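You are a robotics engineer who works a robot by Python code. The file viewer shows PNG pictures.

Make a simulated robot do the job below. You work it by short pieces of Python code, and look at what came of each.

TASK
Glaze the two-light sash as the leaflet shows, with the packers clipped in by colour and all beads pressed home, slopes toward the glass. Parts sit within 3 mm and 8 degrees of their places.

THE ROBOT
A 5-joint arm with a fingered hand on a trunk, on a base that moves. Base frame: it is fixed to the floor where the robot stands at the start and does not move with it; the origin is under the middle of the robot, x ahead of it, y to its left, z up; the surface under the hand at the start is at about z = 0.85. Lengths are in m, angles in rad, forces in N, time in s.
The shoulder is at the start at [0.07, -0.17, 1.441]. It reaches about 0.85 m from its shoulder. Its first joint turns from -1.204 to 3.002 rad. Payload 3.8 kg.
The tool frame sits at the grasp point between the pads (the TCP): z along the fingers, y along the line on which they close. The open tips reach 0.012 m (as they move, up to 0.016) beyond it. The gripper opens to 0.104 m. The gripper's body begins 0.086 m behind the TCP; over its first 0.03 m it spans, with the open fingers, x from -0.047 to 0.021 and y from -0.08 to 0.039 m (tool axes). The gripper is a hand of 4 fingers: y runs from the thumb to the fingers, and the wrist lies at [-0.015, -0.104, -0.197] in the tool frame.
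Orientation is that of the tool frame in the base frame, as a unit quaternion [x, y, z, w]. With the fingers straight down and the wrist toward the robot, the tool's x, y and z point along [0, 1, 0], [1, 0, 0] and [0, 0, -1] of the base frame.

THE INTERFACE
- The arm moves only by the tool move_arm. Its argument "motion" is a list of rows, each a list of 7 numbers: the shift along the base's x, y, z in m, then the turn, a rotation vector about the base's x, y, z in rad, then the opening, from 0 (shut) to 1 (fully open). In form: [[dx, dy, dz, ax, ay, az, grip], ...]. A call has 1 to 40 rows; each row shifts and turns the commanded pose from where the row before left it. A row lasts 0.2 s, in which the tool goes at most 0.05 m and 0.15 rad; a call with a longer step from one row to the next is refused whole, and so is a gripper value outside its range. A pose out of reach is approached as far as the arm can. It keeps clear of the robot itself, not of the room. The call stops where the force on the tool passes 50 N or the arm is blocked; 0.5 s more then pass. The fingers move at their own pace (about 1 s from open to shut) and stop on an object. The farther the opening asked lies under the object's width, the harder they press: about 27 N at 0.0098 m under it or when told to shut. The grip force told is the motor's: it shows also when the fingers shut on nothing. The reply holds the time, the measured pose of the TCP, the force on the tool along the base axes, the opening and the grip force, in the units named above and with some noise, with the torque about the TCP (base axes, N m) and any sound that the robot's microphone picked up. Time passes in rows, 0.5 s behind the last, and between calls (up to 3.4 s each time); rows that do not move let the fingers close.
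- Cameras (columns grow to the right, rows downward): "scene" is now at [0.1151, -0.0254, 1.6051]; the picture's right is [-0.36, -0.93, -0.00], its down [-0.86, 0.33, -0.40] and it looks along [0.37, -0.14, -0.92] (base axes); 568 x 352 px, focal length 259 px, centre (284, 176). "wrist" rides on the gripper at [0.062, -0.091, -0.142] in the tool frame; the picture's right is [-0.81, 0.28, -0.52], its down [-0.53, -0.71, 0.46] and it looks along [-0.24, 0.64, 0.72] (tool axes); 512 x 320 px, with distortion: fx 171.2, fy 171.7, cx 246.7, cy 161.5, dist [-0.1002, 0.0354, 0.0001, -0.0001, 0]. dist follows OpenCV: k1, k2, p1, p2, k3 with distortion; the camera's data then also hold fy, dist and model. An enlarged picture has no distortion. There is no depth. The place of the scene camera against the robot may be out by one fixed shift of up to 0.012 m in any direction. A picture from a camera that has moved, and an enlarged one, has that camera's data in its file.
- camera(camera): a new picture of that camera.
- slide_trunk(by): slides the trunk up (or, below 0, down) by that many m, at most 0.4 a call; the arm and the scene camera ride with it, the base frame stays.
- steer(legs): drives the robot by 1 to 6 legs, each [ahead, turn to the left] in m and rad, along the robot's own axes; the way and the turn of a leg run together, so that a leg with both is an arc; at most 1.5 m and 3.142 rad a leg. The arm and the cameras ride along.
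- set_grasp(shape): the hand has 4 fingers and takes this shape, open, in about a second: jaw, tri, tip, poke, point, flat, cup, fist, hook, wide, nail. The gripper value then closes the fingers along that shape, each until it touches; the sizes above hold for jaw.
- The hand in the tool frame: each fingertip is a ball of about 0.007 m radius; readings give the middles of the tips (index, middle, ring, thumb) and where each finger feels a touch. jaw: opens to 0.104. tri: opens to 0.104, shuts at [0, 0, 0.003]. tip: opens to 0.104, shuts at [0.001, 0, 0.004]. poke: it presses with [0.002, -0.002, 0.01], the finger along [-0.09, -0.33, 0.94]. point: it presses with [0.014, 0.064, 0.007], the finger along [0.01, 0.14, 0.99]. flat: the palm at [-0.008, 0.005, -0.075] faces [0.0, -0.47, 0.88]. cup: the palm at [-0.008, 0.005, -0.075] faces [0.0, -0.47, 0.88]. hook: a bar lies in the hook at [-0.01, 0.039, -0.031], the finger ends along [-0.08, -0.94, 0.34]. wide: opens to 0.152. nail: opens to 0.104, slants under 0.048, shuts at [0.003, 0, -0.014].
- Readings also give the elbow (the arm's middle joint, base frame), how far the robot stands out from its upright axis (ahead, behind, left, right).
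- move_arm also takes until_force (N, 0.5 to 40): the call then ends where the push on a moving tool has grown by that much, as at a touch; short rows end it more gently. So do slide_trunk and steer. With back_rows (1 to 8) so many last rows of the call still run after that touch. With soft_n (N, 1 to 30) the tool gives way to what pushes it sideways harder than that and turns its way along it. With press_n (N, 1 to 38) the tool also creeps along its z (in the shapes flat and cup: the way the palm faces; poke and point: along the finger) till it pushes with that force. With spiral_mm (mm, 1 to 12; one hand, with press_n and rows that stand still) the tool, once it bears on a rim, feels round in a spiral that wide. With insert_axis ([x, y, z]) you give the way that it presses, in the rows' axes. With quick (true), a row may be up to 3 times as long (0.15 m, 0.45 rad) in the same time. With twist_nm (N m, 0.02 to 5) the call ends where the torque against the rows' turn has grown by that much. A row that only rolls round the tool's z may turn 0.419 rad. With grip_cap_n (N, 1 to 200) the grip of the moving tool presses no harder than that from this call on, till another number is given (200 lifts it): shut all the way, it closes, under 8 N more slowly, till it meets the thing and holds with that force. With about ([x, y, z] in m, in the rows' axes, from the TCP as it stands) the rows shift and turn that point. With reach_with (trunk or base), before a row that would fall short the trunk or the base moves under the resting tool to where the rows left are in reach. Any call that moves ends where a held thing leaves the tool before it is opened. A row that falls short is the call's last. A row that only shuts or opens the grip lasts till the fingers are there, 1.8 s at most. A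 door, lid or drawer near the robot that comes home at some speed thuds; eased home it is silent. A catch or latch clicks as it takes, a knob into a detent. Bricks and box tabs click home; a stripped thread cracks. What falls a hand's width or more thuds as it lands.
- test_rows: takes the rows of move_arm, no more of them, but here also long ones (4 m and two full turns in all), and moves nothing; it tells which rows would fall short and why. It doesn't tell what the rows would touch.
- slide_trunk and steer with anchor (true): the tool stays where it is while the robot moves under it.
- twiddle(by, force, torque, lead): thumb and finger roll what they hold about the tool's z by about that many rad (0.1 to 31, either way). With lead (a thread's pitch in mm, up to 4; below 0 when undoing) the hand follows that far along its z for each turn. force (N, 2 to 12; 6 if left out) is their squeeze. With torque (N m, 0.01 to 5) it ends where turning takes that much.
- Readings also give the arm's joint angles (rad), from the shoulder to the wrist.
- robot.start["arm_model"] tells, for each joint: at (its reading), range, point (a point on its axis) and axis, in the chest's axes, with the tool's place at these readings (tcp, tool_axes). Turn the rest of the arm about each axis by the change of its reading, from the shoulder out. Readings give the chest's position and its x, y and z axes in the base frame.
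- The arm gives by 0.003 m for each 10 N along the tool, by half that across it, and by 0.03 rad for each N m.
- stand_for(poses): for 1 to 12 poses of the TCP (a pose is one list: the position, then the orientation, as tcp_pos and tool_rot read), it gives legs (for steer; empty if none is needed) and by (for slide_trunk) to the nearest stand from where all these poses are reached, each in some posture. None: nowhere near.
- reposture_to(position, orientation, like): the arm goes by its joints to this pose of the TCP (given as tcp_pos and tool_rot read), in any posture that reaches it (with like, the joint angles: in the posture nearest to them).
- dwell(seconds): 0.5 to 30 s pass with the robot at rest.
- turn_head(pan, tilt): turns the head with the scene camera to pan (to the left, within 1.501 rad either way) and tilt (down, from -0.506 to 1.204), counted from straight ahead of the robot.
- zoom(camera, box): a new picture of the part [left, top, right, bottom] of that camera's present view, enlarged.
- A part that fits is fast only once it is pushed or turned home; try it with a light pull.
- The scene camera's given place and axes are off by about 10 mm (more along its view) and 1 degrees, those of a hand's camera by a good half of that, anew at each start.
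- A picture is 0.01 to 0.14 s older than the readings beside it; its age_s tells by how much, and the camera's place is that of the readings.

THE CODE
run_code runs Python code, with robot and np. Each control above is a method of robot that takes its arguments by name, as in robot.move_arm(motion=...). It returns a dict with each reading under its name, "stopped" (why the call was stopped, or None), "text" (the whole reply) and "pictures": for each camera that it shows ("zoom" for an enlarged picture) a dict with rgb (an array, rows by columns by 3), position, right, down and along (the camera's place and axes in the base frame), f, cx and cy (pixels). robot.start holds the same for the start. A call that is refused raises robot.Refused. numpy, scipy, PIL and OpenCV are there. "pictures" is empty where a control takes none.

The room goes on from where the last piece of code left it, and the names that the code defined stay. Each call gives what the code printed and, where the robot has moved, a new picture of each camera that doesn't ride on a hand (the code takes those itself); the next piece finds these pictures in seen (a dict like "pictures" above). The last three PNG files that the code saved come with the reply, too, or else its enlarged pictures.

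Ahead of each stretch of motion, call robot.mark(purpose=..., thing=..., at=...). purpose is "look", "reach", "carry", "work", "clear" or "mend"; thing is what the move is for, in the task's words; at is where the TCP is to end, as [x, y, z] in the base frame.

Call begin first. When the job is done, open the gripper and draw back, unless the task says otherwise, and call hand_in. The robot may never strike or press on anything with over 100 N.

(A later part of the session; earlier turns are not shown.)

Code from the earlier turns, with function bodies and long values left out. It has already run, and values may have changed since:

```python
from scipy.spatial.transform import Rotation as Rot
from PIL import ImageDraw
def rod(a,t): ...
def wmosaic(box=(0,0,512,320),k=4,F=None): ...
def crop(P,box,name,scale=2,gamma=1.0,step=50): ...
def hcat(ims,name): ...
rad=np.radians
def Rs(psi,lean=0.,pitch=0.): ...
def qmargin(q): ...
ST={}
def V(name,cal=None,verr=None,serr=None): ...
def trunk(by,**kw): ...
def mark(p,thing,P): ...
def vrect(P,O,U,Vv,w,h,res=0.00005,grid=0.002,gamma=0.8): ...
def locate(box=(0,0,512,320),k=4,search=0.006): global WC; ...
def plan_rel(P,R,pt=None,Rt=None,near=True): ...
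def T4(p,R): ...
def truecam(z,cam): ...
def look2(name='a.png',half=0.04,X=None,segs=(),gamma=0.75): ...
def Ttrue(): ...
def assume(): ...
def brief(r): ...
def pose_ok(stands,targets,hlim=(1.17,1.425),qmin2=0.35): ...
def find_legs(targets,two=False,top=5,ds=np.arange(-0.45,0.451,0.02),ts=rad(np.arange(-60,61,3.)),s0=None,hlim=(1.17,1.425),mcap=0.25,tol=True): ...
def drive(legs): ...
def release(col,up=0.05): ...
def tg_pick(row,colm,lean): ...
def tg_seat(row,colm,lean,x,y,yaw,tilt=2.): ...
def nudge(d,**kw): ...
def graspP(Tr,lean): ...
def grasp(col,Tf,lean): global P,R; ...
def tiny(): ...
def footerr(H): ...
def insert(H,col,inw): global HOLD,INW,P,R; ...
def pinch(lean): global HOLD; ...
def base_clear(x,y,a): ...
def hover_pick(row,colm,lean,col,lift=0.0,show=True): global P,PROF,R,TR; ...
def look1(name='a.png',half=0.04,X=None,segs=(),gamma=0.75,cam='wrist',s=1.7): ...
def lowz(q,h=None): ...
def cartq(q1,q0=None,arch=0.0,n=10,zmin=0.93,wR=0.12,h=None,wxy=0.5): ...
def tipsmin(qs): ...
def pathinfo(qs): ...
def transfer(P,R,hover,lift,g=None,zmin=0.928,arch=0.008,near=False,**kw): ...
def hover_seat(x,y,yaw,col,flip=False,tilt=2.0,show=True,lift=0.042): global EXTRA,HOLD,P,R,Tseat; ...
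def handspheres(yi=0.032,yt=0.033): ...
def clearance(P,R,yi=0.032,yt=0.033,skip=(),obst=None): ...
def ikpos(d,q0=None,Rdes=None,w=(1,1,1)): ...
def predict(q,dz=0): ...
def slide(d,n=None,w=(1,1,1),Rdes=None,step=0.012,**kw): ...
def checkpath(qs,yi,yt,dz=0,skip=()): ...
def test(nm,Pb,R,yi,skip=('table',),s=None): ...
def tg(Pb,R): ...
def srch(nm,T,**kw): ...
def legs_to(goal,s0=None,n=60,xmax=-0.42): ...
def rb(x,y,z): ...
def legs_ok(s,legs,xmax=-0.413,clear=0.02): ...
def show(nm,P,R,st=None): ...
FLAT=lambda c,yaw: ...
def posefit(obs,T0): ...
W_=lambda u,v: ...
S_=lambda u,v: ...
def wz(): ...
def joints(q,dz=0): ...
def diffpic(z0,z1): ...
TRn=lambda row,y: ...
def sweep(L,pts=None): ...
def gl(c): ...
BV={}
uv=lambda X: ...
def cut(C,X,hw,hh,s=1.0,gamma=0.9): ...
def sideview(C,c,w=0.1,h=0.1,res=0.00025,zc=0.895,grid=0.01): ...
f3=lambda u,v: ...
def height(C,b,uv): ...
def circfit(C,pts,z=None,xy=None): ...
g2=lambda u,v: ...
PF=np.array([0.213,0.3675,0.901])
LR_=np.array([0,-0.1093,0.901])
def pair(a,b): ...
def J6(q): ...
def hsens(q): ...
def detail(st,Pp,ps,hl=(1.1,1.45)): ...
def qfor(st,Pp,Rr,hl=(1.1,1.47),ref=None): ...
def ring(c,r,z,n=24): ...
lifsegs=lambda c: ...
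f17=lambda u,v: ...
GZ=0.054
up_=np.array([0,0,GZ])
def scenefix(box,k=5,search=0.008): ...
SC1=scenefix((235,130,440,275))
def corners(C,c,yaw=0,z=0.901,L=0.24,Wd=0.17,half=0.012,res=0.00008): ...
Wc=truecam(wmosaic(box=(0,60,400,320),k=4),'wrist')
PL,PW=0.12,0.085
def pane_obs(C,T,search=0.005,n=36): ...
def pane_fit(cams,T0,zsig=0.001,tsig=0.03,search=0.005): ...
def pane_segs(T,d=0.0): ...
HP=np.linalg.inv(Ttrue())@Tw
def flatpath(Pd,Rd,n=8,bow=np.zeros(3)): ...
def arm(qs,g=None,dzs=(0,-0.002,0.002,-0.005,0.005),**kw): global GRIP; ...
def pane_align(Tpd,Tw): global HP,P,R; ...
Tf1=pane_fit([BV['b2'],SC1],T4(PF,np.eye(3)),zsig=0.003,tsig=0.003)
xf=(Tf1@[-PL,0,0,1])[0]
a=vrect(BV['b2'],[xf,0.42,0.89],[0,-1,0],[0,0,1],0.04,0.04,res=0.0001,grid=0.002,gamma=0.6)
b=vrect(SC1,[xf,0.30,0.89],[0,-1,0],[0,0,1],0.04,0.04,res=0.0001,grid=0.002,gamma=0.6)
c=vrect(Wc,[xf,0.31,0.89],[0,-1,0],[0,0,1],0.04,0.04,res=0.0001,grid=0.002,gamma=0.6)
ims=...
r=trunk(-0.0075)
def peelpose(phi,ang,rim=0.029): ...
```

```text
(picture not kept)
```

```python
PEEL={a:plan_rel(*peelpose(258,a))[0] for a in (2,4,6,8,10,12,14,16)}; Q_UP=ST['q'].copy(); T_UP=Ttrue()
r=arm([PEEL[2],PEEL[4]],step=0.002,astep=0.02); print(r['torque'],r.get('heard'),r.get('touch'))
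locate((0,0,512,320)); Tw=pane_fit([WC],T4([0.001,0.1085,0.9042],np.eye(3)),zsig=0.005)
print(np.round(np.degrees(Rot.from_matrix(ST['Rt']@T_UP[:3,:3].T).as_rotvec()),1))
cs=look2('a.png',X=[0,0.109,0.925],segs=lifsegs(np.array([0,0.1095,0.9042])),half=0.055)
```

```text
t 440.0 [-0.0032  0.109   0.9598] F [-0.1, 1.9, 1.0] w 0.0196 ff 27 h 1.4342
[-0.06, 0.1, -0.04] None [[0.008, 0.0131, 0.0041], [-0.0066, 0.0128, 0.0046], None, [-0.0006, -0.0191, 0.0028]]
true TCP [-0.001   0.1096  0.9585] n 100 med 0.05, fix mm [ 0.3  0.5 -0.4] mrad [-0.1  0.5 -0.7] sd [0.2 0.3 0.2]
  pane [0.0011 0.1083 0.9042] rot deg [ 0.64 -0.21 -0.07] med mm 0.04 [[11, 36, 21, 32]] sd [0.1 0.1 0.2] [0.25 0.19 0.07]
[ 3.5 -1.1  0. ]
at 440 s; pictures: scene, a.png
```

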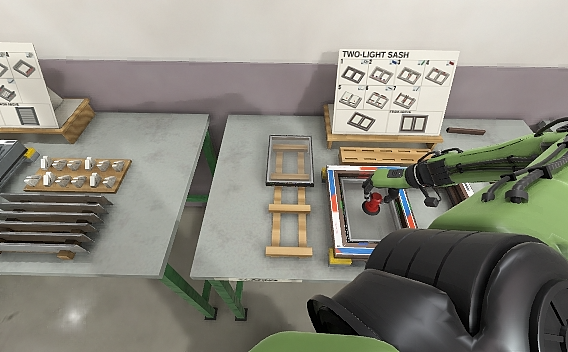

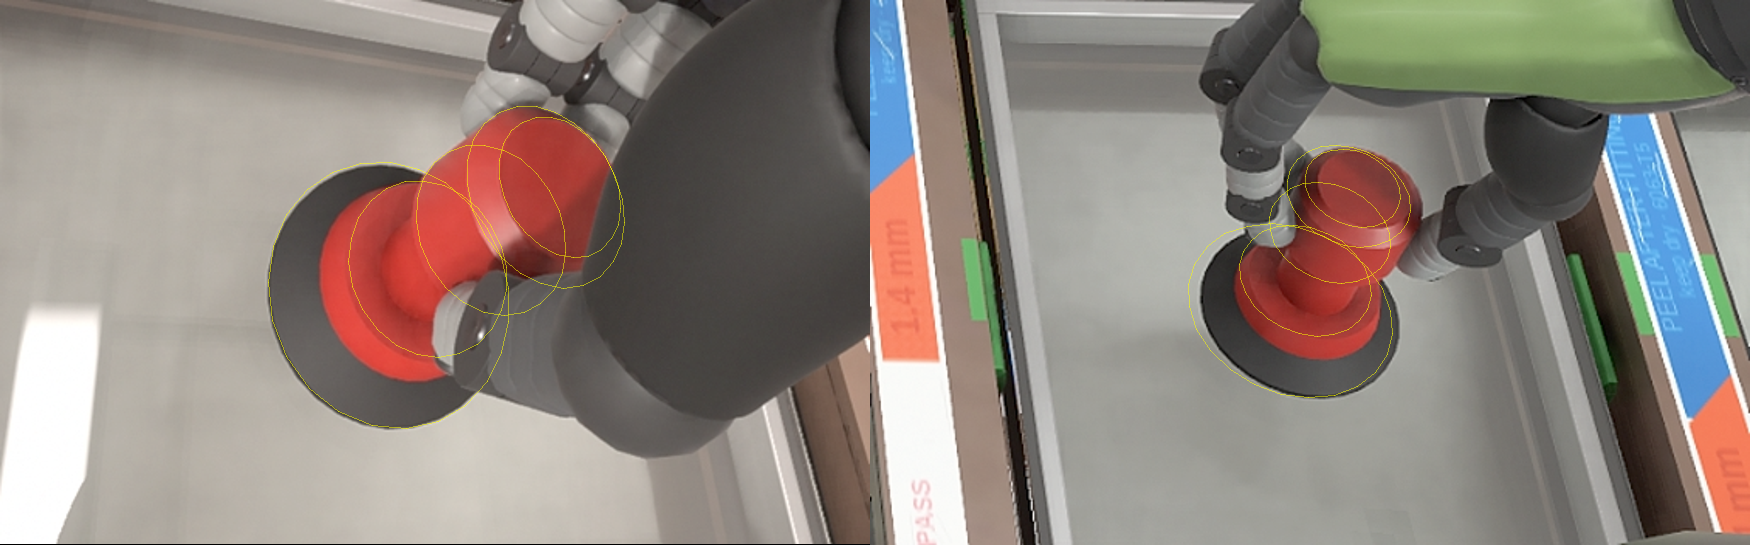

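```python
r=arm([PEEL[6],PEEL[8],PEEL[10]],step=0.002,astep=0.02); print(r['torque'],r.get('heard'),r.get('touch'))
locate((0,0,512,320)); Tw=pane_fit([WC],T4([0.001,0.1085,0.9042],np.eye(3)),zsig=0.005)
print(np.round(np.degrees(Rot.from_matrix(ST['Rt']@T_UP[:3,:3].T).as_rotvec()),1))
cs=look2('a.png',X=[0,0.109,0.925],segs=lifsegs(np.array([0,0.1095,0.9042])),half=0.055)
```

```text
t 441.9 [-0.0035  0.1016  0.9639] F [1.1, 5.3, -4.0] w 0.0204 ff 28 h 1.4342
[-0.1, 0.09, 0.14] None [[0.0056, 0.0146, 0.0045], [-0.0099, 0.0146, 0.0035], None, [-0.001, -0.0187, 0.0019]]
true TCP [-0.0026  0.1036  0.9634] n 102 med 0.05, fix mm [-1.   0.   0.3] mrad [-0.9 -0.3 -0.1] sd [0.2 0.3 0.2]
  pane [0.0012 0.1076 0.9076] rot deg [ 2.98 -0.14 -0.03] med mm 0.04 [[12, 36, 22, 31]] sd [0.1 0.1 0.2] [0.22 0.19 0.07]
[ 9.8 -1.9  0.6]
at 442 s; pictures: scene, a.png
```

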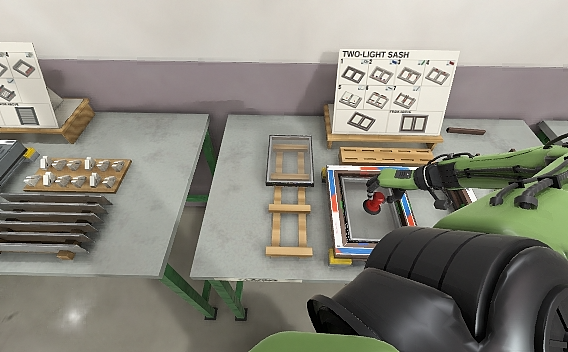

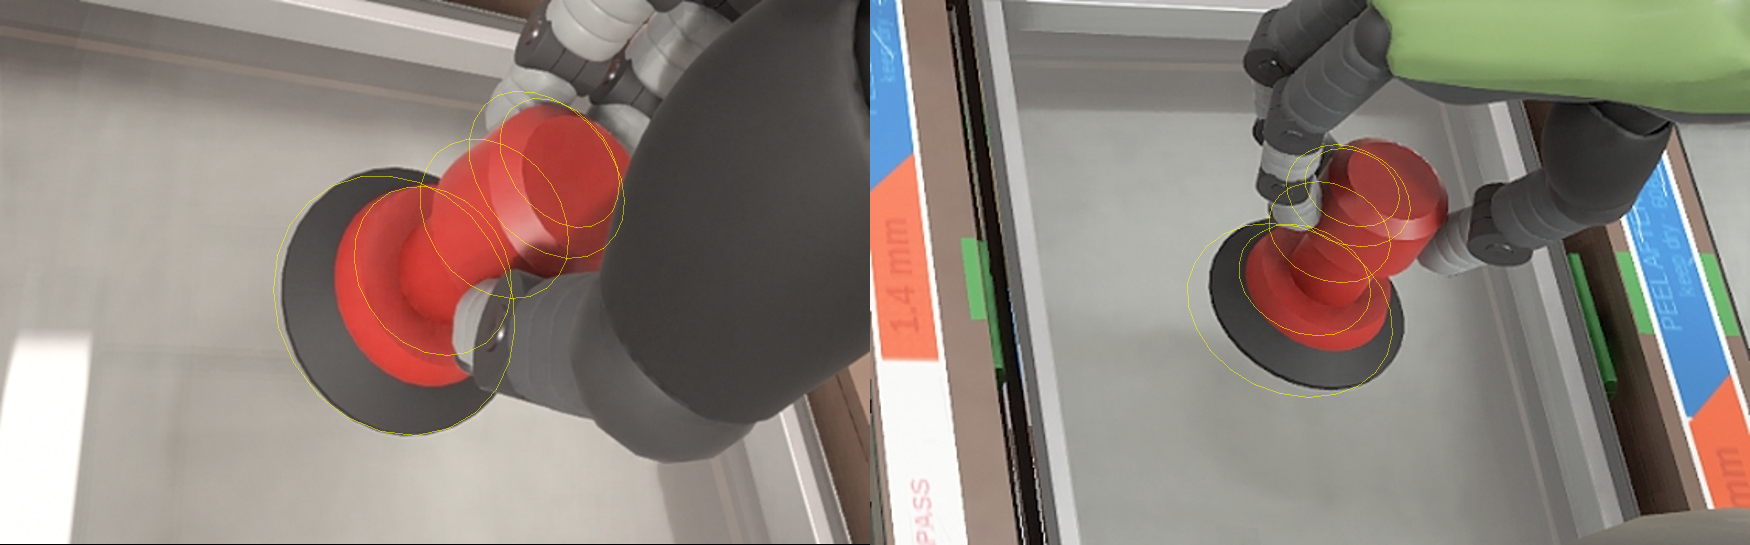

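```python
r=trunk(-0.007); print(r['torque'],r.get('heard'),r.get('touch'))
def peelstate():
    locate((0,0,512,320)); Tw=pane_fit([WC],T4([0.001,0.1085,0.9042],np.eye(3)),zsig=0.005)
    print(np.round(np.degrees(Rot.from_matrix(ST['Rt']@T_UP[:3,:3].T).as_rotvec()),1))
    return look2('a.png',X=[0,0.109,0.925],segs=lifsegs(np.array([0,0.1095,0.9042])),half=0.055)
cs=peelstate()
```

```text
t 442.5 [-0.0043  0.1045  0.9601] F [0.6, 5.7, 8.4] w 0.0219 ff 27 h 1.4257
[-0.13, 0.11, 0.11] None [[0.0057, 0.0152, 0.0044], [-0.0097, 0.0151, 0.0049], None, [-0.0018, -0.0172, 0.0024]]
true TCP [-0.0027  0.1049  0.9596] n 95 med 0.07, fix mm [-0.3  0.2 -1.8] mrad [-0.6  0.5 -0.9] sd [0.2 0.3 0.2]
  pane [0.0012 0.108  0.9043] rot deg [ 0.6  -0.14 -0.04] med mm 0.04 [[12, 36, 23, 30]] sd [0.1 0.1 0.2] [0.2  0.18 0.07]
[10.  -1.9  0.7]
at 443 s; pictures: scene, a.png
```

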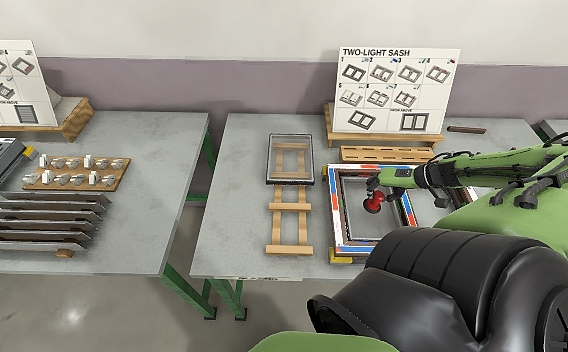

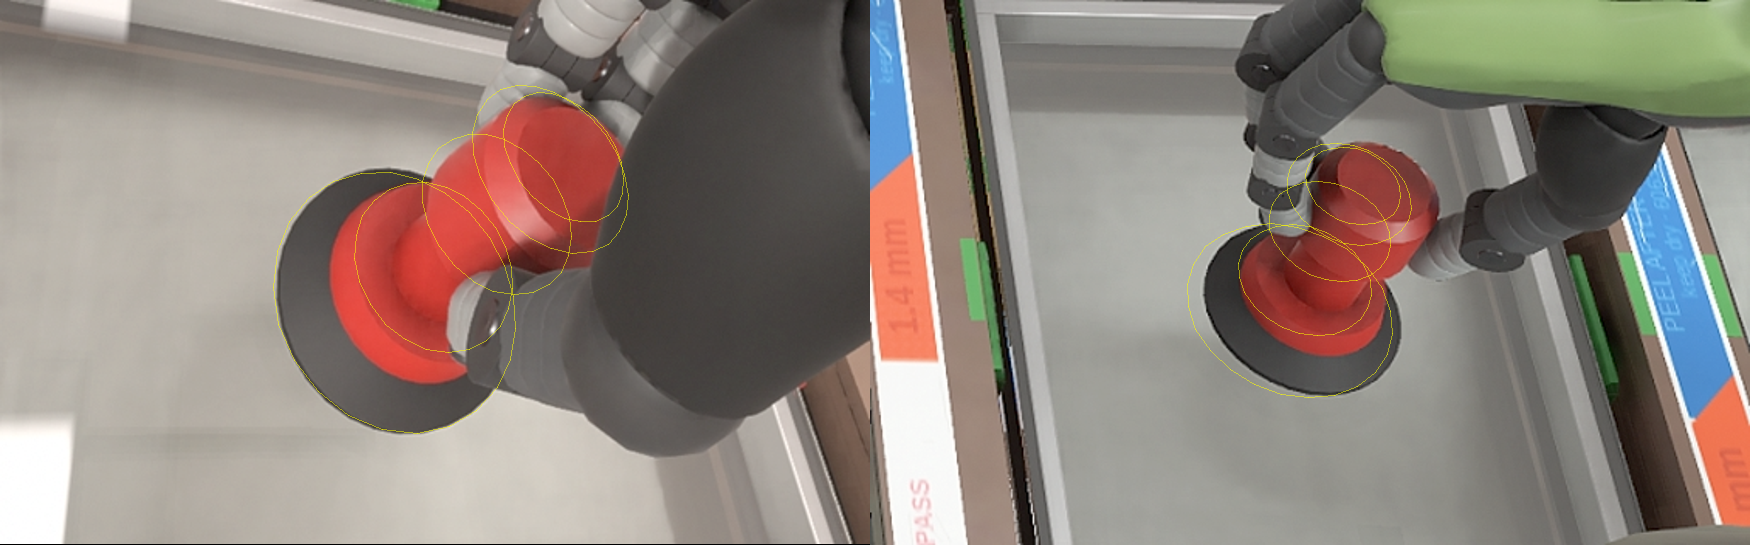

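```python
r=arm([PEEL[12],PEEL[14],PEEL[16]],step=0.002,astep=0.02); print(r['torque'],r.get('heard'),r.get('touch'))
cs=peelstate()
```

```text
t 444.2 [-0.0047  0.0998  0.9621] F [1.1, 10.2, 3.4] w 0.0232 ff 27 h 1.4258
[-0.22, 0.19, 0.16] None [[0.0063, 0.0173, 0.0048], [-0.0076, 0.0162, 0.0043], None, [-0.0009, -0.0165, 0.0034]]
true TCP [-0.0034  0.1005  0.9609] n 100 med 0.06, fix mm [-0.4 -0.  -1. ] mrad [-1.5  0.7 -0.4] sd [0.2 0.3 0.2]
  pane [0.0011 0.1078 0.9048] rot deg [ 0.95 -0.17 -0.01] med mm 0.03 [[12, 35, 23, 29]] sd [0.1 0.1 0.2] [0.16 0.17 0.08]
[15.7 -3.7  0.4]
at 444 s; pictures: scene, a.png
```

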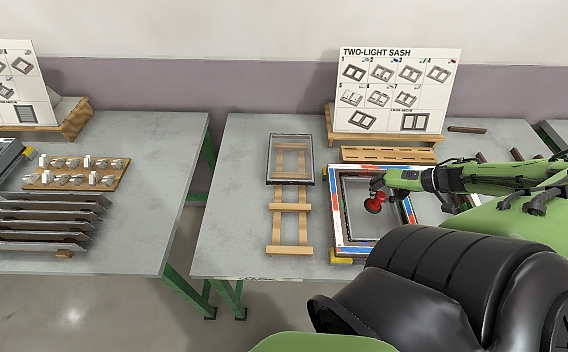

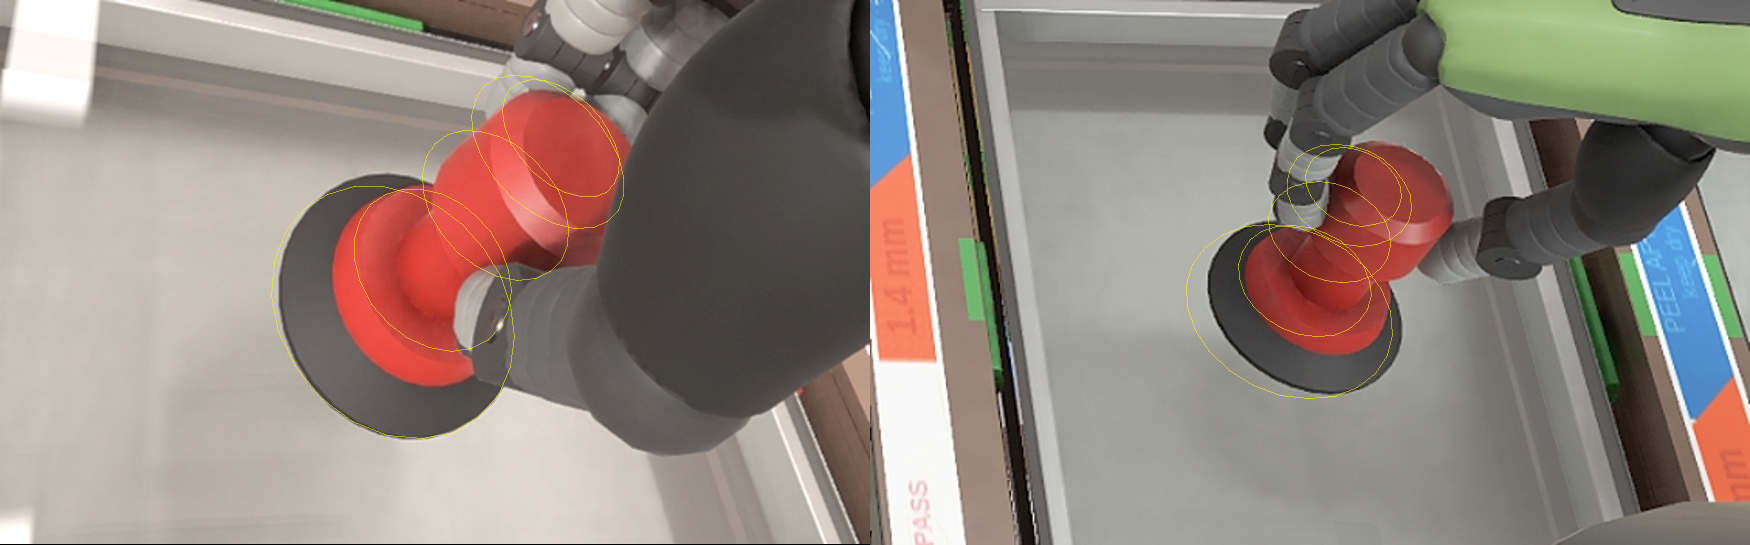

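```python
aa=sorted(PEEL); co=np.polyfit(aa,np.array([PEEL[a] for a in aa]),3)
for a in (18,20,22,24,26,28): PEEL[a]=np.array([np.polyval(co[:,k],a) for k in range(5)])
r=trunk(-0.003); print(r['torque'],r.get('heard'))
off=ST['q']-PEEL[16]; print(np.round(off,3))
r=arm([PEEL[a]+off for a in (18,20,22)],step=0.002,astep=0.02); print(r['torque'],r.get('heard'),r.get('touch'))
cs=peelstate()
```

```text
t 445.0 [-0.0034  0.0966  0.9598] F [0.7, 2.9, 10.4] w 0.0233 ff 27 h 1.4229
[-0.02, 0.07, 0.02] None
[ 0.006 -0.002 -0.005  0.006 -0.003]
t 446.7 [-0.0062  0.0868  0.9668] F [-0.6, -0.4, 0.0] w 0.0214 ff 27 h 1.4228
[0.01, -0.02, 0.0] None [[0.007, 0.0128, 0.0028], [-0.0076, 0.0135, 0.0031], None, [-0.002, -0.019, 0.0032]]
true TCP [-0.0044  0.0885  0.965 ] n 115 med 0.06, fix mm [0.4 0.9 0.4] mrad [-0.7  0.1 -0.5] sd [0.2 0.2 0.2]
  pane [0.0011 0.1082 0.9045] rot deg [ 0.46 -0.06  0.07] med mm 0.03 [[11, 36, 27, 32]] sd [0.1 0.1 0.2] [0.12 0.15 0.08]
[21.5 -4.9 -0.3]
at 447 s; pictures: scene, a.png
```

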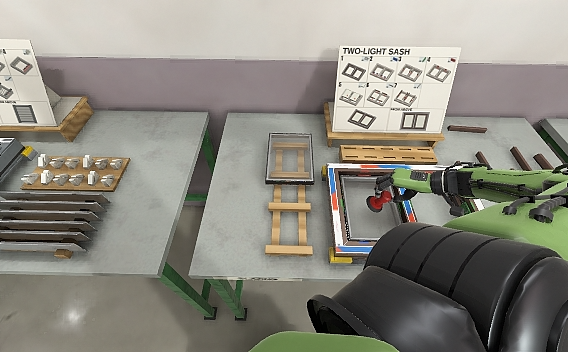

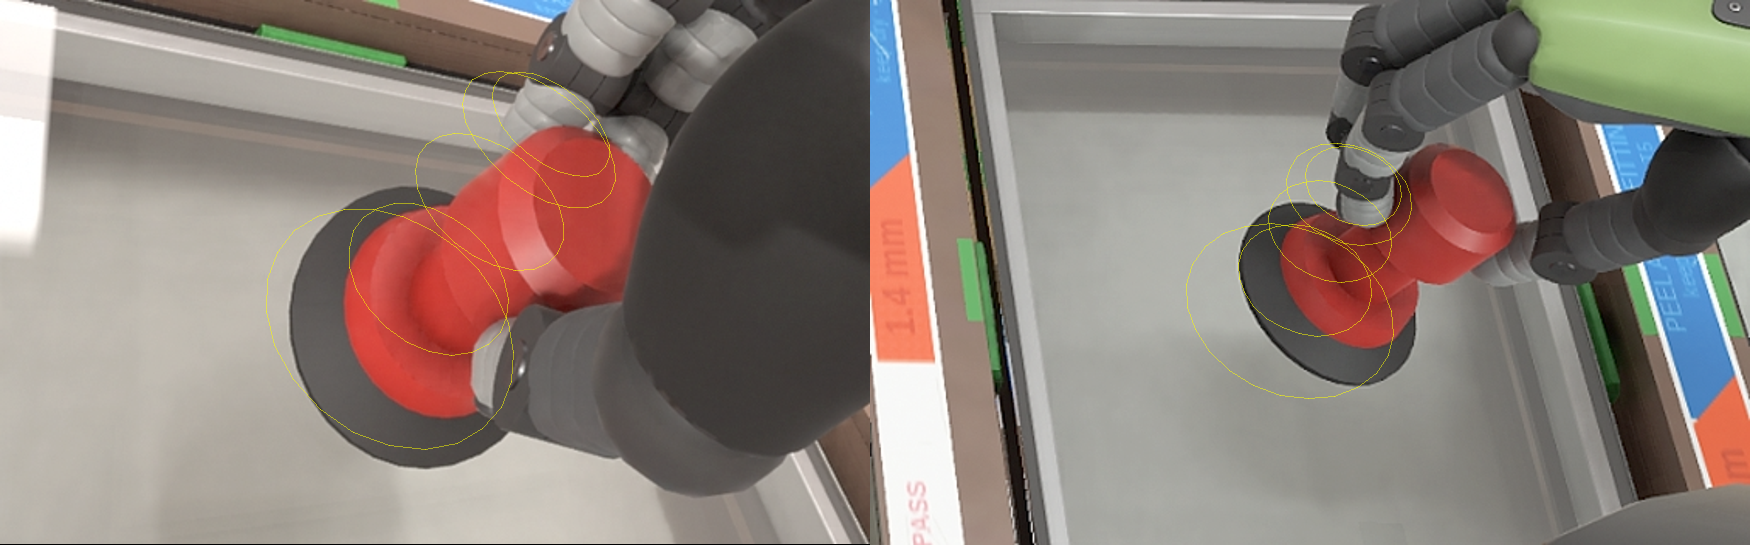

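```python
PF=np.array([0.2125,0.367,0.901]); PSI=38; R=Rs(PSI,0); P=PF+up_+0.001*R[:,1]
q,dh=plan_rel(P,R); print(np.round(q,2),ST['cp'][2]+dh)
CUP=np.array([[a,b,GZ] for a,b in ((.03,0),(-.03,0),(0,.03),(0,-.03))])
EXTRA=CUP; qs=cartq(q,arch=0.04,zmin=0.94,wR=0.2); print([(np.round(predict(x)[0],3).tolist(),round(lowz(x),3)) for x in qs[:4]]); EXTRA=np.zeros((0,3))
mark('carry','suction lifter',P)
r=arm(qs); print(r.get('touch')); trunk(dh+0.02); ST['fix']=np.zeros(6); assume()
cs=look2('a.png',X=ST['pt']-[0,0,0.025],segs=lifsegs(ST['pt']-[0,0,0.054]-0.001*R[:,1]),half=0.05)
```

```text
[-0.92  2.4   1.26  0.31  2.4 ] 1.1840493792859548
[([0.027, 0.118, 0.991], np.float64(0.931)), ([0.057, 0.148, 1.017], np.float64(0.958)), ([0.084, 0.177, 1.045], np.float64(0.986)), ([0.107, 0.206, 1.072], np.float64(1.014))]
t 450.1 [0.2134 0.3667 1.1951] F [0.9, -0.8, -1.5] w 0.0202 ff 26 h 1.4206
[[0.0069, 0.013, 0.0022], [-0.0074, 0.0126, 0.0027], None, [-0.0029, -0.0191, 0.0028]]
t 453.2 [0.2126 0.3664 0.9763] F [-0.1, -0.3, -0.4] w 0.0197 ff 27 h 1.2023
at 453 s; pictures: scene, a.png
```

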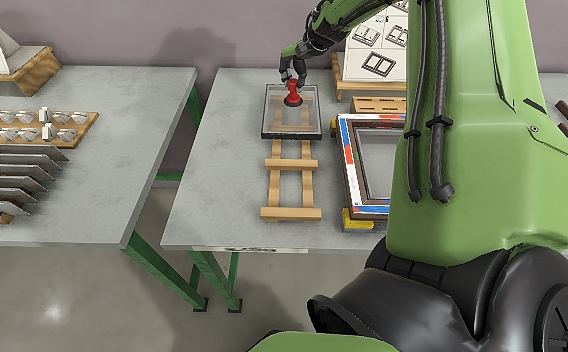

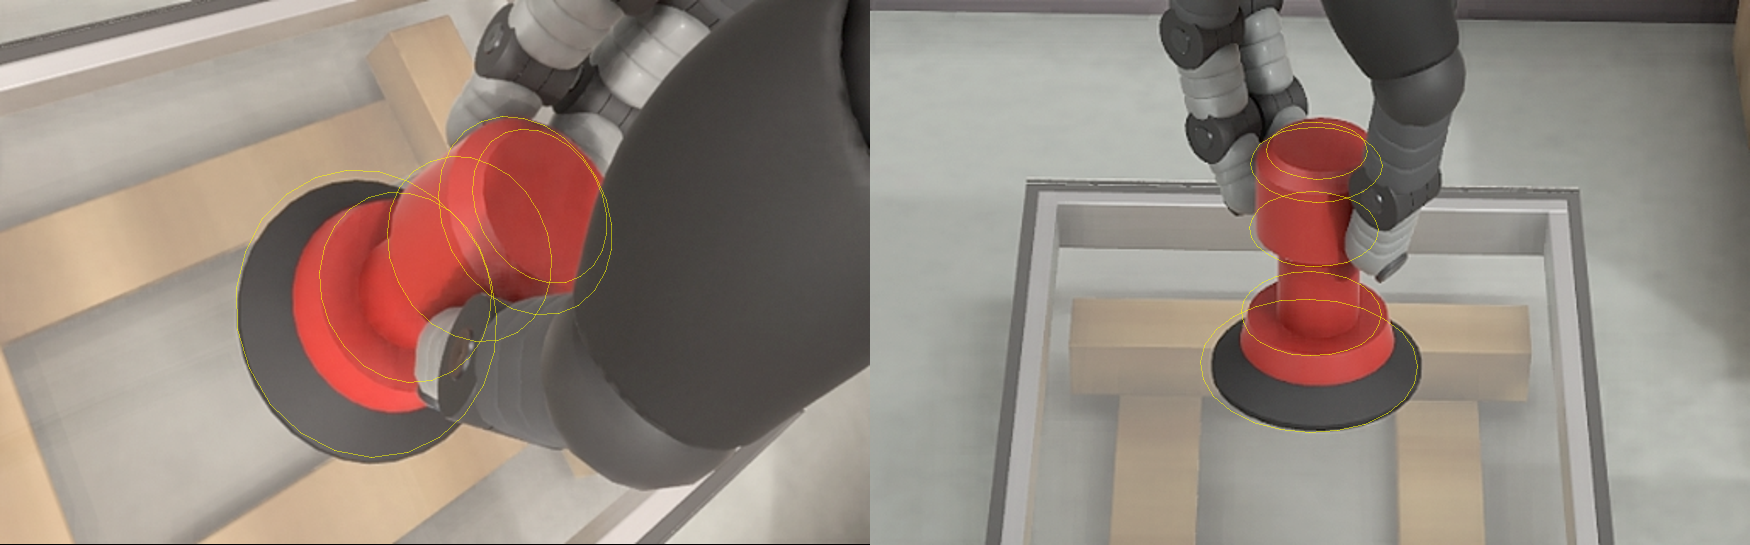

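```python
Wc=truecam(wmosaic(box=(0,60,400,320),k=4),'wrist'); Tw=pane_fit([Wc],T4(PF,np.eye(3)),zsig=0.005)
SC2=scenefix((250,60,400,230)); Ts=pane_fit([SC2,BV['b2']],T4(PF,np.eye(3)),zsig=0.002,tsig=0.004)
zc=ST['pt'][2]-0.0535; ims=[]
for C,T_ in ((SC2,Ts),(Wc,Tw)):
    I=vrect(C,[T_[0,3],T_[1,3],zc],[0,-1,0],[1,0,0],0.08,0.08,res=0.000133,grid=0.005); D=ImageDraw.Draw(I); r_=0.0291/0.000133; D.ellipse([300-r_,300-r_,300+r_,300+r_],outline=(255,255,0)); ims.append(I)
hcat(ims,'c.png'); print(ST['pt'],ST['Rt'])
```

```text
pane [0.217  0.3691 0.8996] rot deg [ 0.77 -0.41 -0.18] med mm 0.01 [[2, 29, 36, 24]] sd [0.1 0.3 0.2] [0.6  0.19 0.07]
scene fix n 115 med 0.02, fix mm [0.3 0.5 0.2] mrad [ 0.2 -0.4 -0.1] sd [0.9 1.  1.5]
  pane [0.2148 0.3686 0.8992] rot deg [0.51 0.05 0.04] med mm 0.44 [[20, 36, 36, 36], [36, 36, 36, 36]] sd [0.3 0.1 0.3] [0.14 0.05 0.08]
[0.2149 0.3682 0.9747] [[-0.6151  0.7884  0.0039]
 [ 0.7884  0.6151  0.0028]
 [-0.0002  0.0048 -1.    ]]
at 453 s; pictures: c.png
```

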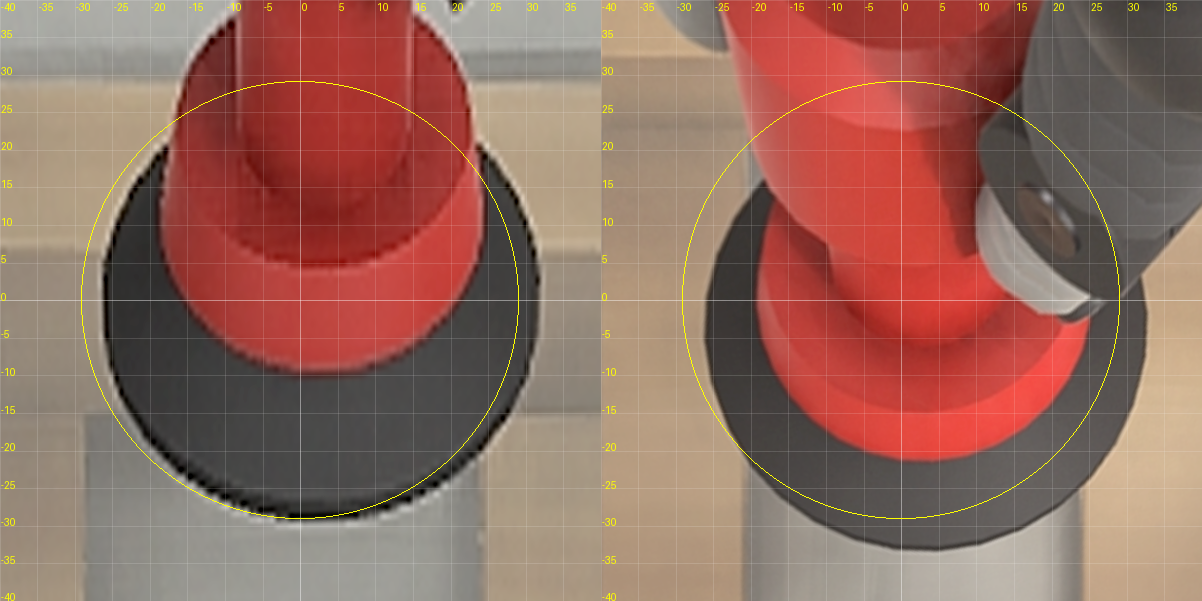

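```python
P=ST['pt']+[0.0033,0.003,0]; q,dh=plan_rel(P,R); mark('work','suction lifter on the far pane',P-[0,0,0.02]); arm([q],step=0.003)
r=trunk(-0.03+dh,until_force=15); assume(); print(ST['pt'])
mark('carry','far pane',LR_+up_)
r=trunk(0.013); print(r['torque']); assume()
Wc2=truecam(wmosaic(box=(0,60,400,320),k=4),'wrist'); Tw=pane_fit([Wc2],T4([0.216,0.369,ST['pt'][2]-0.054],np.eye(3)),zsig=0.005)
HP=np.linalg.inv(Ttrue())@Tw; print(HP,ST['Rt']); tiny()
```

```text
t 455.0 [0.2149 0.369  0.9793] F [-0.4, -1.1, -0.8] w 0.0197 ff 27 h 1.2022
t 457.7 [0.2153 0.3697 0.9521] F [-4.9, -0.4, 10.6] w 0.0207 ff 27 h 1.1661
[0.2169 0.3701 0.9506]
t 458.3 [0.2152 0.3689 0.9527] F [-0.2, 0.4, -8.5] w 0.0204 ff 27 h 1.1754
[0.01, -0.17, -0.03]
  pane [0.2163 0.3689 0.8996] rot deg [ 0.25 -0.31  0.14] med mm 0.02 [[0, 27, 36, 28]] sd [0.1 0.8 0.2] [1.35 0.16 0.07]
[[-0.6151  0.7884  0.0081 -0.0007]
 [ 0.7884  0.6151 -0.0079 -0.0006]
 [-0.0112  0.0015 -0.9999  0.0523]
 [ 0.      0.      0.      1.    ]] [[-0.617   0.787  -0.0058]
 [ 0.7869  0.617   0.0058]
 [ 0.0081 -0.001  -1.    ]]
at 458 s; pictures: scene, a.png
```

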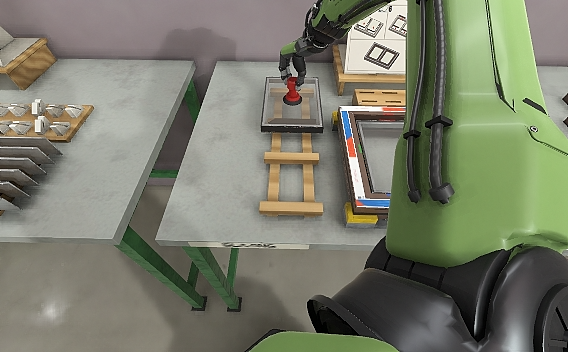

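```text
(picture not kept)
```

```python
r=trunk(0.03); print(r['torque'],r.get('touch')); assume()
Wc2=truecam(wmosaic(box=(0,60,512,320),k=4),'wrist'); Tw=pane_fit([Wc2],Ttrue()@HP,zsig=0.003,tsig=0.015)
HP=np.linalg.inv(Ttrue())@Tw; print(HP,ST['Rt'])
Tpd=T4([0,-0.1093,0.904],np.eye(3)); Tt=Tpd@np.linalg.inv(HP); P=Tt[:3,3]; R=Tt[:3,:3]
qs,dhs=flatpath(P,R,n=10); print(np.round(ST['cp'][2]+dhs,3)); print(np.round(qs,2))
up=dhs[-1]+0.055
for x in qs:
    T_=T4(*predict(x,up))@HP; print(np.round(T_[:3,3],3),'lowest %.3f'%min(a[2] for a,b in pane_segs(T_,0.02)))
print(ST['cp'][2]+up); tiny()
```

```text
t 459.4 [0.2162 0.3678 0.9868] F [-0.3, -0.8, -9.8] w 0.0201 ff 27 h 1.2088
[0.02, -0.03, 0.03] [[0.0065, 0.014, 0.0045], [-0.0069, 0.014, 0.0038], None, [-0.0025, -0.0175, 0.0029]]
  pane [0.2157 0.3663 0.9341] rot deg [1.14 2.55 7.03] med mm 0.02 [[1, 20, 36, 21]] sd [0.2 0.4 0.2] [0.63 0.24 0.08]
[[-0.5175  0.8551 -0.0318 -0.0021]
 [ 0.8548  0.5183  0.0251 -0.0027]
 [ 0.038  -0.0142 -0.9992  0.0524]
 [ 0.      0.      0.      1.    ]] [[-0.6188  0.7856 -0.0061]
 [ 0.7855  0.6188  0.0077]
 [ 0.0098 -0.0001 -1.    ]]
[1.233 1.276 1.313 1.346 1.377 1.404 1.425 1.44  1.446 1.442]
[[-0.92  2.26  1.36  0.21  2.27]
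 [-0.93  2.11  1.43  0.13  2.13]
 [-0.93  1.95  1.45  0.09  1.98]
 [-0.92  1.8   1.44  0.1   1.83]
 [-0.92  1.65  1.39  0.13  1.69]
 [-0.91  1.52  1.31  0.2   1.56]
 [-0.9   1.41  1.21  0.29  1.46]
 [-0.89  1.32  1.08  0.41  1.38]
 [-0.88  1.25  0.93  0.55  1.31]
 [-0.87  1.2   0.76  0.7   1.27]]
[0.194 0.319 1.168] lowest 1.141
[0.173 0.271 1.125] lowest 1.099
[0.151 0.224 1.088] lowest 1.063
[0.129 0.176 1.055] lowest 1.030
[0.108 0.129 1.024] lowest 1.000
[0.086 0.081 0.997] lowest 0.974
[0.064 0.033 0.975] lowest 0.953
[ 0.043 -0.014  0.96 ] lowest 0.939
[ 0.021 -0.062  0.954] lowest 0.934
[-0.    -0.109  0.959] lowest 0.939
1.4966370630554775
at 460 s; pictures: scene, a.png
```

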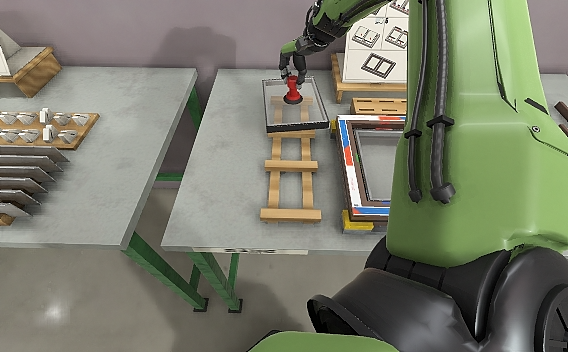

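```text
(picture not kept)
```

```python
print(ST['fingertips'])
r=brief(robot.dwell(seconds=1.0)); print(r['torque'],r.get('touch'),r['fingertips']); assume()
Wc2=truecam(wmosaic(box=(0,60,512,320),k=4),'wrist'); Tw=pane_fit([Wc2],Ttrue()@HP,zsig=0.003,tsig=0.03)
cs=look2('a.png',X=ST['pt']-[0,0,0.025],segs=lifsegs(ST['pt']-[0,0,0.0525]),half=0.05)
```

```text
[[0.0084, 0.0175, 0.0037], [-0.0083, 0.017, 0.0043], [-0.0259, -0.0037, -0.0661], [-0.0034, -0.0233, 0.0027]]
t 460.8 [0.2161 0.3682 0.9873] F [-0.3, -0.7, -10.0] w 0.0196 ff 28 h 1.2088
[-0.02, -0.08, -0.01] [[0.0074, 0.0142, 0.0039], [-0.0057, 0.0135, 0.0037], None, [0.0001, -0.0186, 0.0032]] [[0.0072, 0.0176, 0.0043], [-0.0083, 0.017, 0.0043], [-0.0259, -0.0037, -0.0661], [-0.001, -0.0231, 0.0029]]
  pane [0.2147 0.3694 0.9336] rot deg [-1.6   2.58  3.79] med mm 0.02 [[3, 22, 36, 24]] sd [0.1 0.3 0.2] [0.42 0.21 0.07]
at 461 s; pictures: scene, a.png
```

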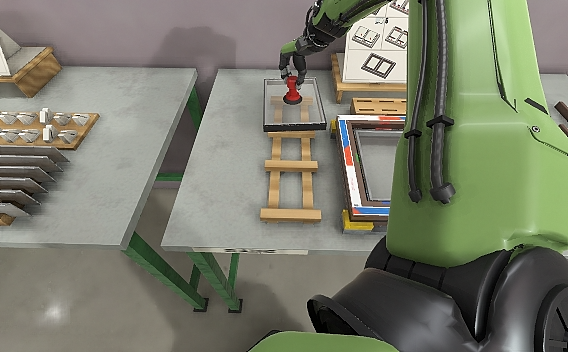

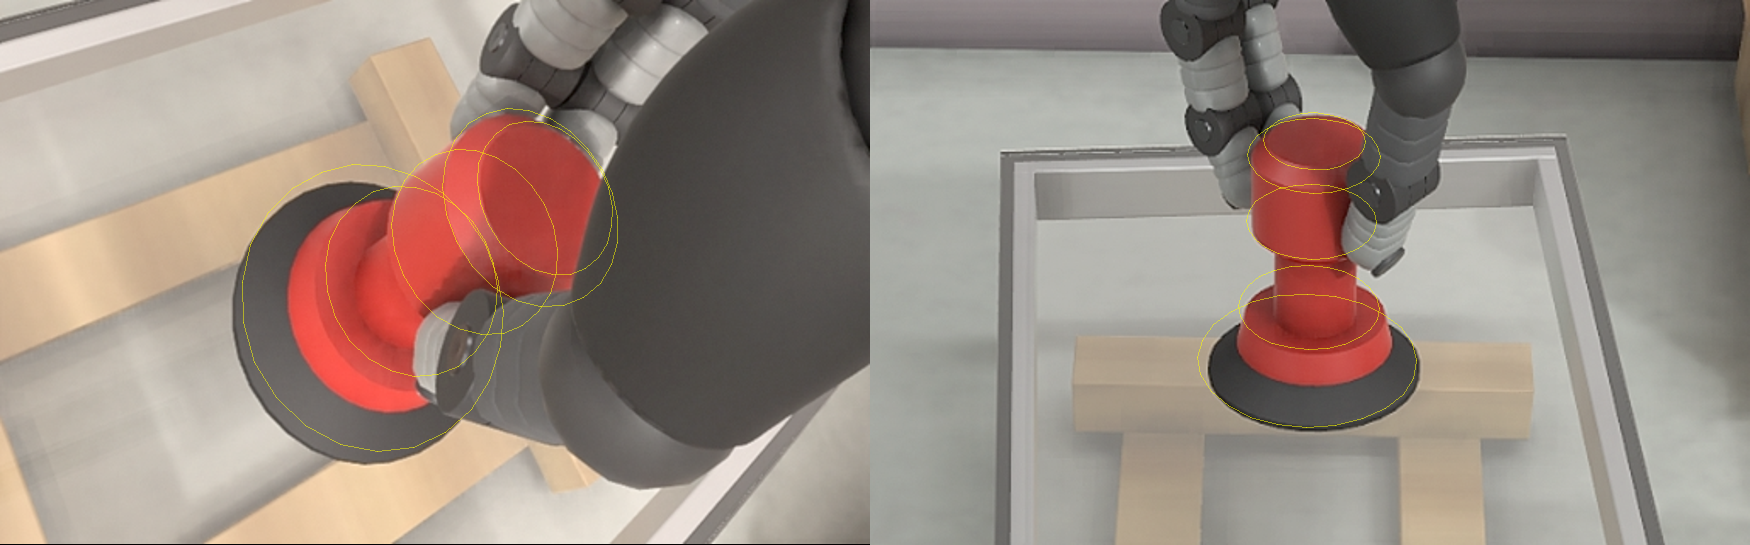

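```python
HP=np.linalg.inv(Ttrue())@Tw
r=brief(robot.dwell(seconds=2.0)); print(r['torque'],r.get('touch'),r['fingertips']); assume()
for i in range(2):
    Wc2=truecam(wmosaic(box=(0,60,512,320),k=4),'wrist'); Tw=pane_fit([Wc2],Tw,zsig=0.003,tsig=0.03,search=0.008)
tiny()
```

```text
t 462.8 [0.216  0.3682 0.9873] F [0.5, -0.1, -9.3] w 0.0196 ff 27 h 1.2088
[-0.01, -0.04, -0.03] [[0.0071, 0.0137, 0.0048], [-0.0058, 0.0134, 0.0037], None, [0.0001, -0.0188, 0.0027]] [[0.0072, 0.0176, 0.0043], [-0.0083, 0.017, 0.0043], [-0.0259, -0.0037, -0.0661], [-0.001, -0.0231, 0.0029]]
  pane [0.2147 0.3694 0.9336] rot deg [-1.65  2.56  3.77] med mm 0.02 [[3, 22, 36, 24]] sd [0.1 0.3 0.2] [0.42 0.19 0.07]
  pane [0.2147 0.3694 0.9336] rot deg [-1.65  2.56  3.77] med mm 0.02 [[3, 22, 36, 24]] sd [0.1 0.3 0.2] [0.41 0.19 0.07]
at 463 s; pictures: scene, a.png
```

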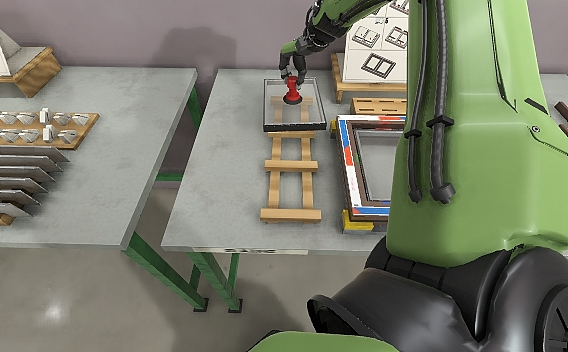

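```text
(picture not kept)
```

```python
HP=np.linalg.inv(Ttrue())@Tw
Tt=Tpd@np.linalg.inv(HP); P=Tt[:3,3]; R=Tt[:3,:3]
qs,dhs=flatpath(P,R,n=10); print(np.round(ST['cp'][2]+dhs,3)); print(np.round(qs[-1],2),hsens(qs[-1]))
up=min(dhs[-1]+0.055,1.482-ST['cp'][2])
for x in qs:
    T_=T4(*predict(x,up))@HP; print(np.round(T_[:3,3],3),'lowest %.3f'%min(a[2] for a,b in pane_segs(T_,0.02)))
print(ST['cp'][2]+up); tiny()
```

```text
[1.231 1.273 1.31  1.344 1.374 1.4   1.42  1.431 1.432 1.419]
[-0.86  1.22  0.67  0.87  1.27] (np.float64(1.3662585603591622), np.float64(3.077760247041724), np.float64(5.151227267206501))
[0.193 0.322 1.147] lowest 1.120
[0.172 0.274 1.105] lowest 1.079
[0.15  0.226 1.068] lowest 1.042
[0.129 0.178 1.034] lowest 1.009
[0.107 0.13  1.003] lowest 0.979
[0.086 0.082 0.977] lowest 0.954
[0.064 0.034 0.958] lowest 0.935
[ 0.043 -0.014  0.947] lowest 0.925
[ 0.021 -0.061  0.946] lowest 0.925
[-0.    -0.109  0.959] lowest 0.939
1.473548960110827
at 463 s; pictures: a.png
```

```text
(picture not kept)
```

```python
up=1.480-ST['cp'][2]; qe=qs[-1]
EXTRA=np.array([(HP@[a*PL,b*PW,-0.02,1])[:3] for a in (-1,1) for b in (-1,1)])
qs2=cartq(qe,arch=0.0,zmin=0.945,wR=0.5,h=ST['cp'][2]+up,n=10); EXTRA=np.zeros((0,3))
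for x in qs2:
    T_=T4(*predict(x,up))@HP; print(np.round(T_[:3,3],3),np.round(np.degrees(Rot.from_matrix(T_[:3,:3]).as_rotvec()),1),'lowest %.3f'%min(a[2] for a,b in pane_segs(T_,0.02)),'xmax %.3f'%max(a[0] for a,b in pane_segs(T_)))
tiny()
```

```text
[0.204 0.323 1.172] [-1.5  2.3  4.6] lowest 1.145 xmax 0.331
[0.193 0.276 1.14 ] [-1.3  2.   4.8] lowest 1.114 xmax 0.319
[0.179 0.228 1.109] [-1.1  1.7  4.7] lowest 1.084 xmax 0.306
[0.164 0.179 1.079] [-1.   1.5  4.3] lowest 1.055 xmax 0.290
[0.146 0.129 1.052] [-0.8  1.3  4. ] lowest 1.028 xmax 0.272
[0.125 0.078 1.027] [-0.7  1.   3.8] lowest 1.004 xmax 0.250
[0.1   0.029 1.006] [-0.5  0.8  3.6] lowest 0.984 xmax 0.225
[ 0.07  -0.02   0.989] [-0.4  0.5  3.2] lowest 0.967 xmax 0.195
[ 0.037 -0.066  0.976] [-0.2  0.3  2.3] lowest 0.955 xmax 0.160
[-0.    -0.109  0.966] [-0. -0. -0.] lowest 0.946 xmax 0.120
at 463 s; pictures: a.png
```

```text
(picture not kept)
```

```python
mark('carry','far pane',P)
r=trunk(up); print(r['torque'],r.get('touch'))
r=arm(qs2,step=0.02,astep=0.05); print(r['torque'],r.get('touch'))
locate((0,0,512,320)); print(ST['pt']-P)
Tw=pane_fit([WC],Ttrue()@HP,zsig=0.005,search=0.008)
crop(WC,(0,0,9999,9999),'a.png',0.6,0.9,0)
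```

```text
t 466.5 [0.2172 0.3673 1.2583] F [-0.1, 0.2, -8.9] w 0.0196 ff 27 h 1.4767
[-0.01, 0.0, 0.01] [[0.0072, 0.0136, 0.0042], [-0.0069, 0.0143, 0.0037], None, [-0.002, -0.0181, 0.0025]]
t 473.2 [-0.001  -0.1121  1.0203] F [0.2, -0.1, -9.2] w 0.0192 ff 27 h 1.4825
[0.0, 0.02, -0.03] [[0.0061, 0.0142, 0.0039], [-0.0067, 0.0125, 0.0034], None, [-0.0003, -0.0185, 0.0027]]
true TCP [-0.0011 -0.1103  1.0196] n 182 med 0.05, fix mm [-0.4  0.2 -0. ] mrad [-0.2 -0.7 -1.9] sd [0.2 0.3 0.3]
[-0.0009  0.0007  0.0628]
  pane [-0.0005 -0.1087  0.966 ] rot deg [-0.14 -0.3  -1.73] med mm 0.02 [[2, 26, 36, 27]] sd [0.1 0.3 0.2] [0.43 0.15 0.07]
at 473 s; pictures: scene, a.png
```

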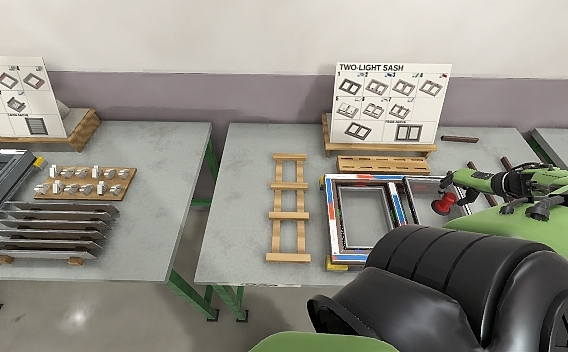

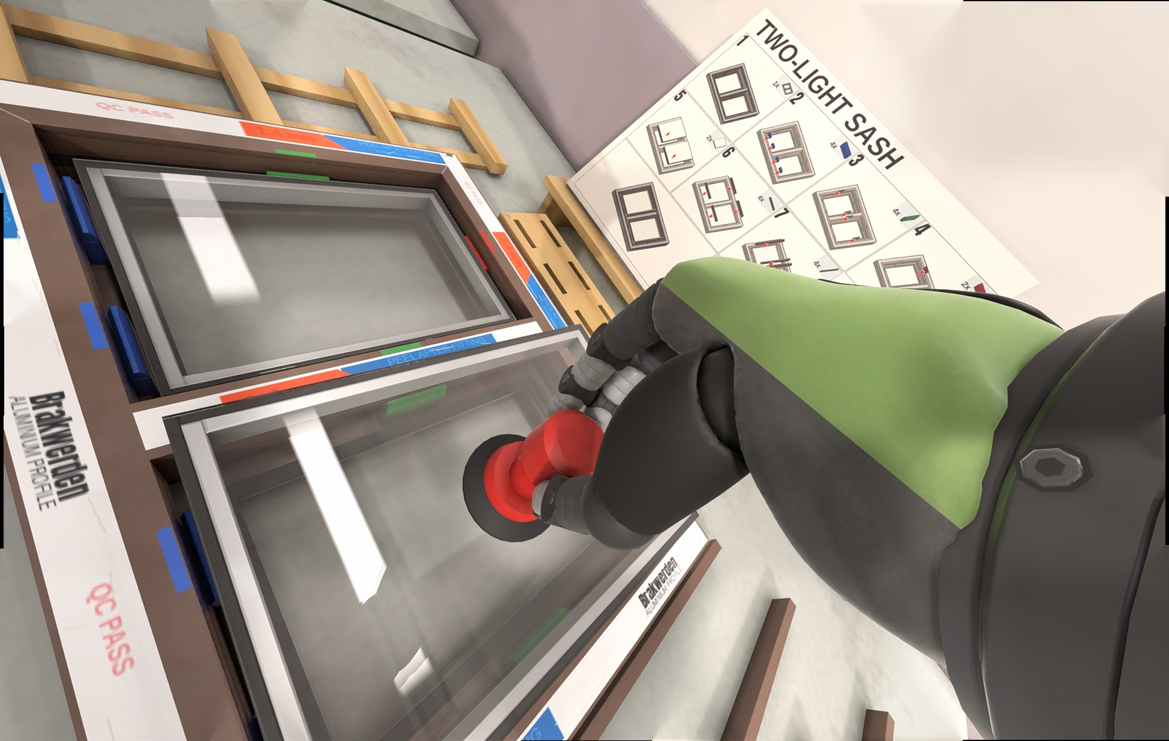

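```python
q,dh=pane_align(Tpd,Tw); print(dh)
arm([q],step=0.003,astep=0.008); assume()
z=(Ttrue()@HP)[2,3]; print(z)
trunk(0.930-z,until_force=4)
locate((0,0,512,320)); Tw=pane_fit([WC],Ttrue()@HP,zsig=0.005)
SC3=scenefix((320,160,500,275)); Ts=pane_fit([SC3],Tw,zsig=0.0005,tsig=0.003)
crop(SC3,(0,0,1136,620),'a.png',1.2,0.8,0)
```

```text
-0.07044910149545114
t 474.6 [-0.0017 -0.1133  1.0294] F [-0.5, -0.2, -10.8] w 0.0192 ff 27 h 1.4825
0.9741761350479045
t 478.0 [-0.0011 -0.1143  0.9842] F [-0.3, -0.4, -10.2] w 0.0191 ff 27 h 1.4379
true TCP [ 0.0001 -0.1119  0.9833] n 237 med 0.05, fix mm [-0.2  1.4  0.6] mrad [-1.4  0.1 -2.1] sd [0.2 0.1 0.2]
  pane [ 0.     -0.1099  0.9296] rot deg [-0.24  0.03  1.29] med mm 0.03 [[2, 25, 36, 25]] sd [0.1 0.3 0.2] [0.43 0.17 0.07]
scene fix n 224 med 0.02, fix mm [0.5 0.3 0.1] mrad [ 0.7 -0.4 -0.5] sd [1.2 1.  1.3]
  pane [-0.0005 -0.1097  0.9297] rot deg [0.41 0.52 1.14] med mm 0.06 [[30, 2, 29, 16]] sd [0.7 0.4 0.5] [0.11 0.34 0.2 ]
at 478 s; pictures: scene, a.png
```

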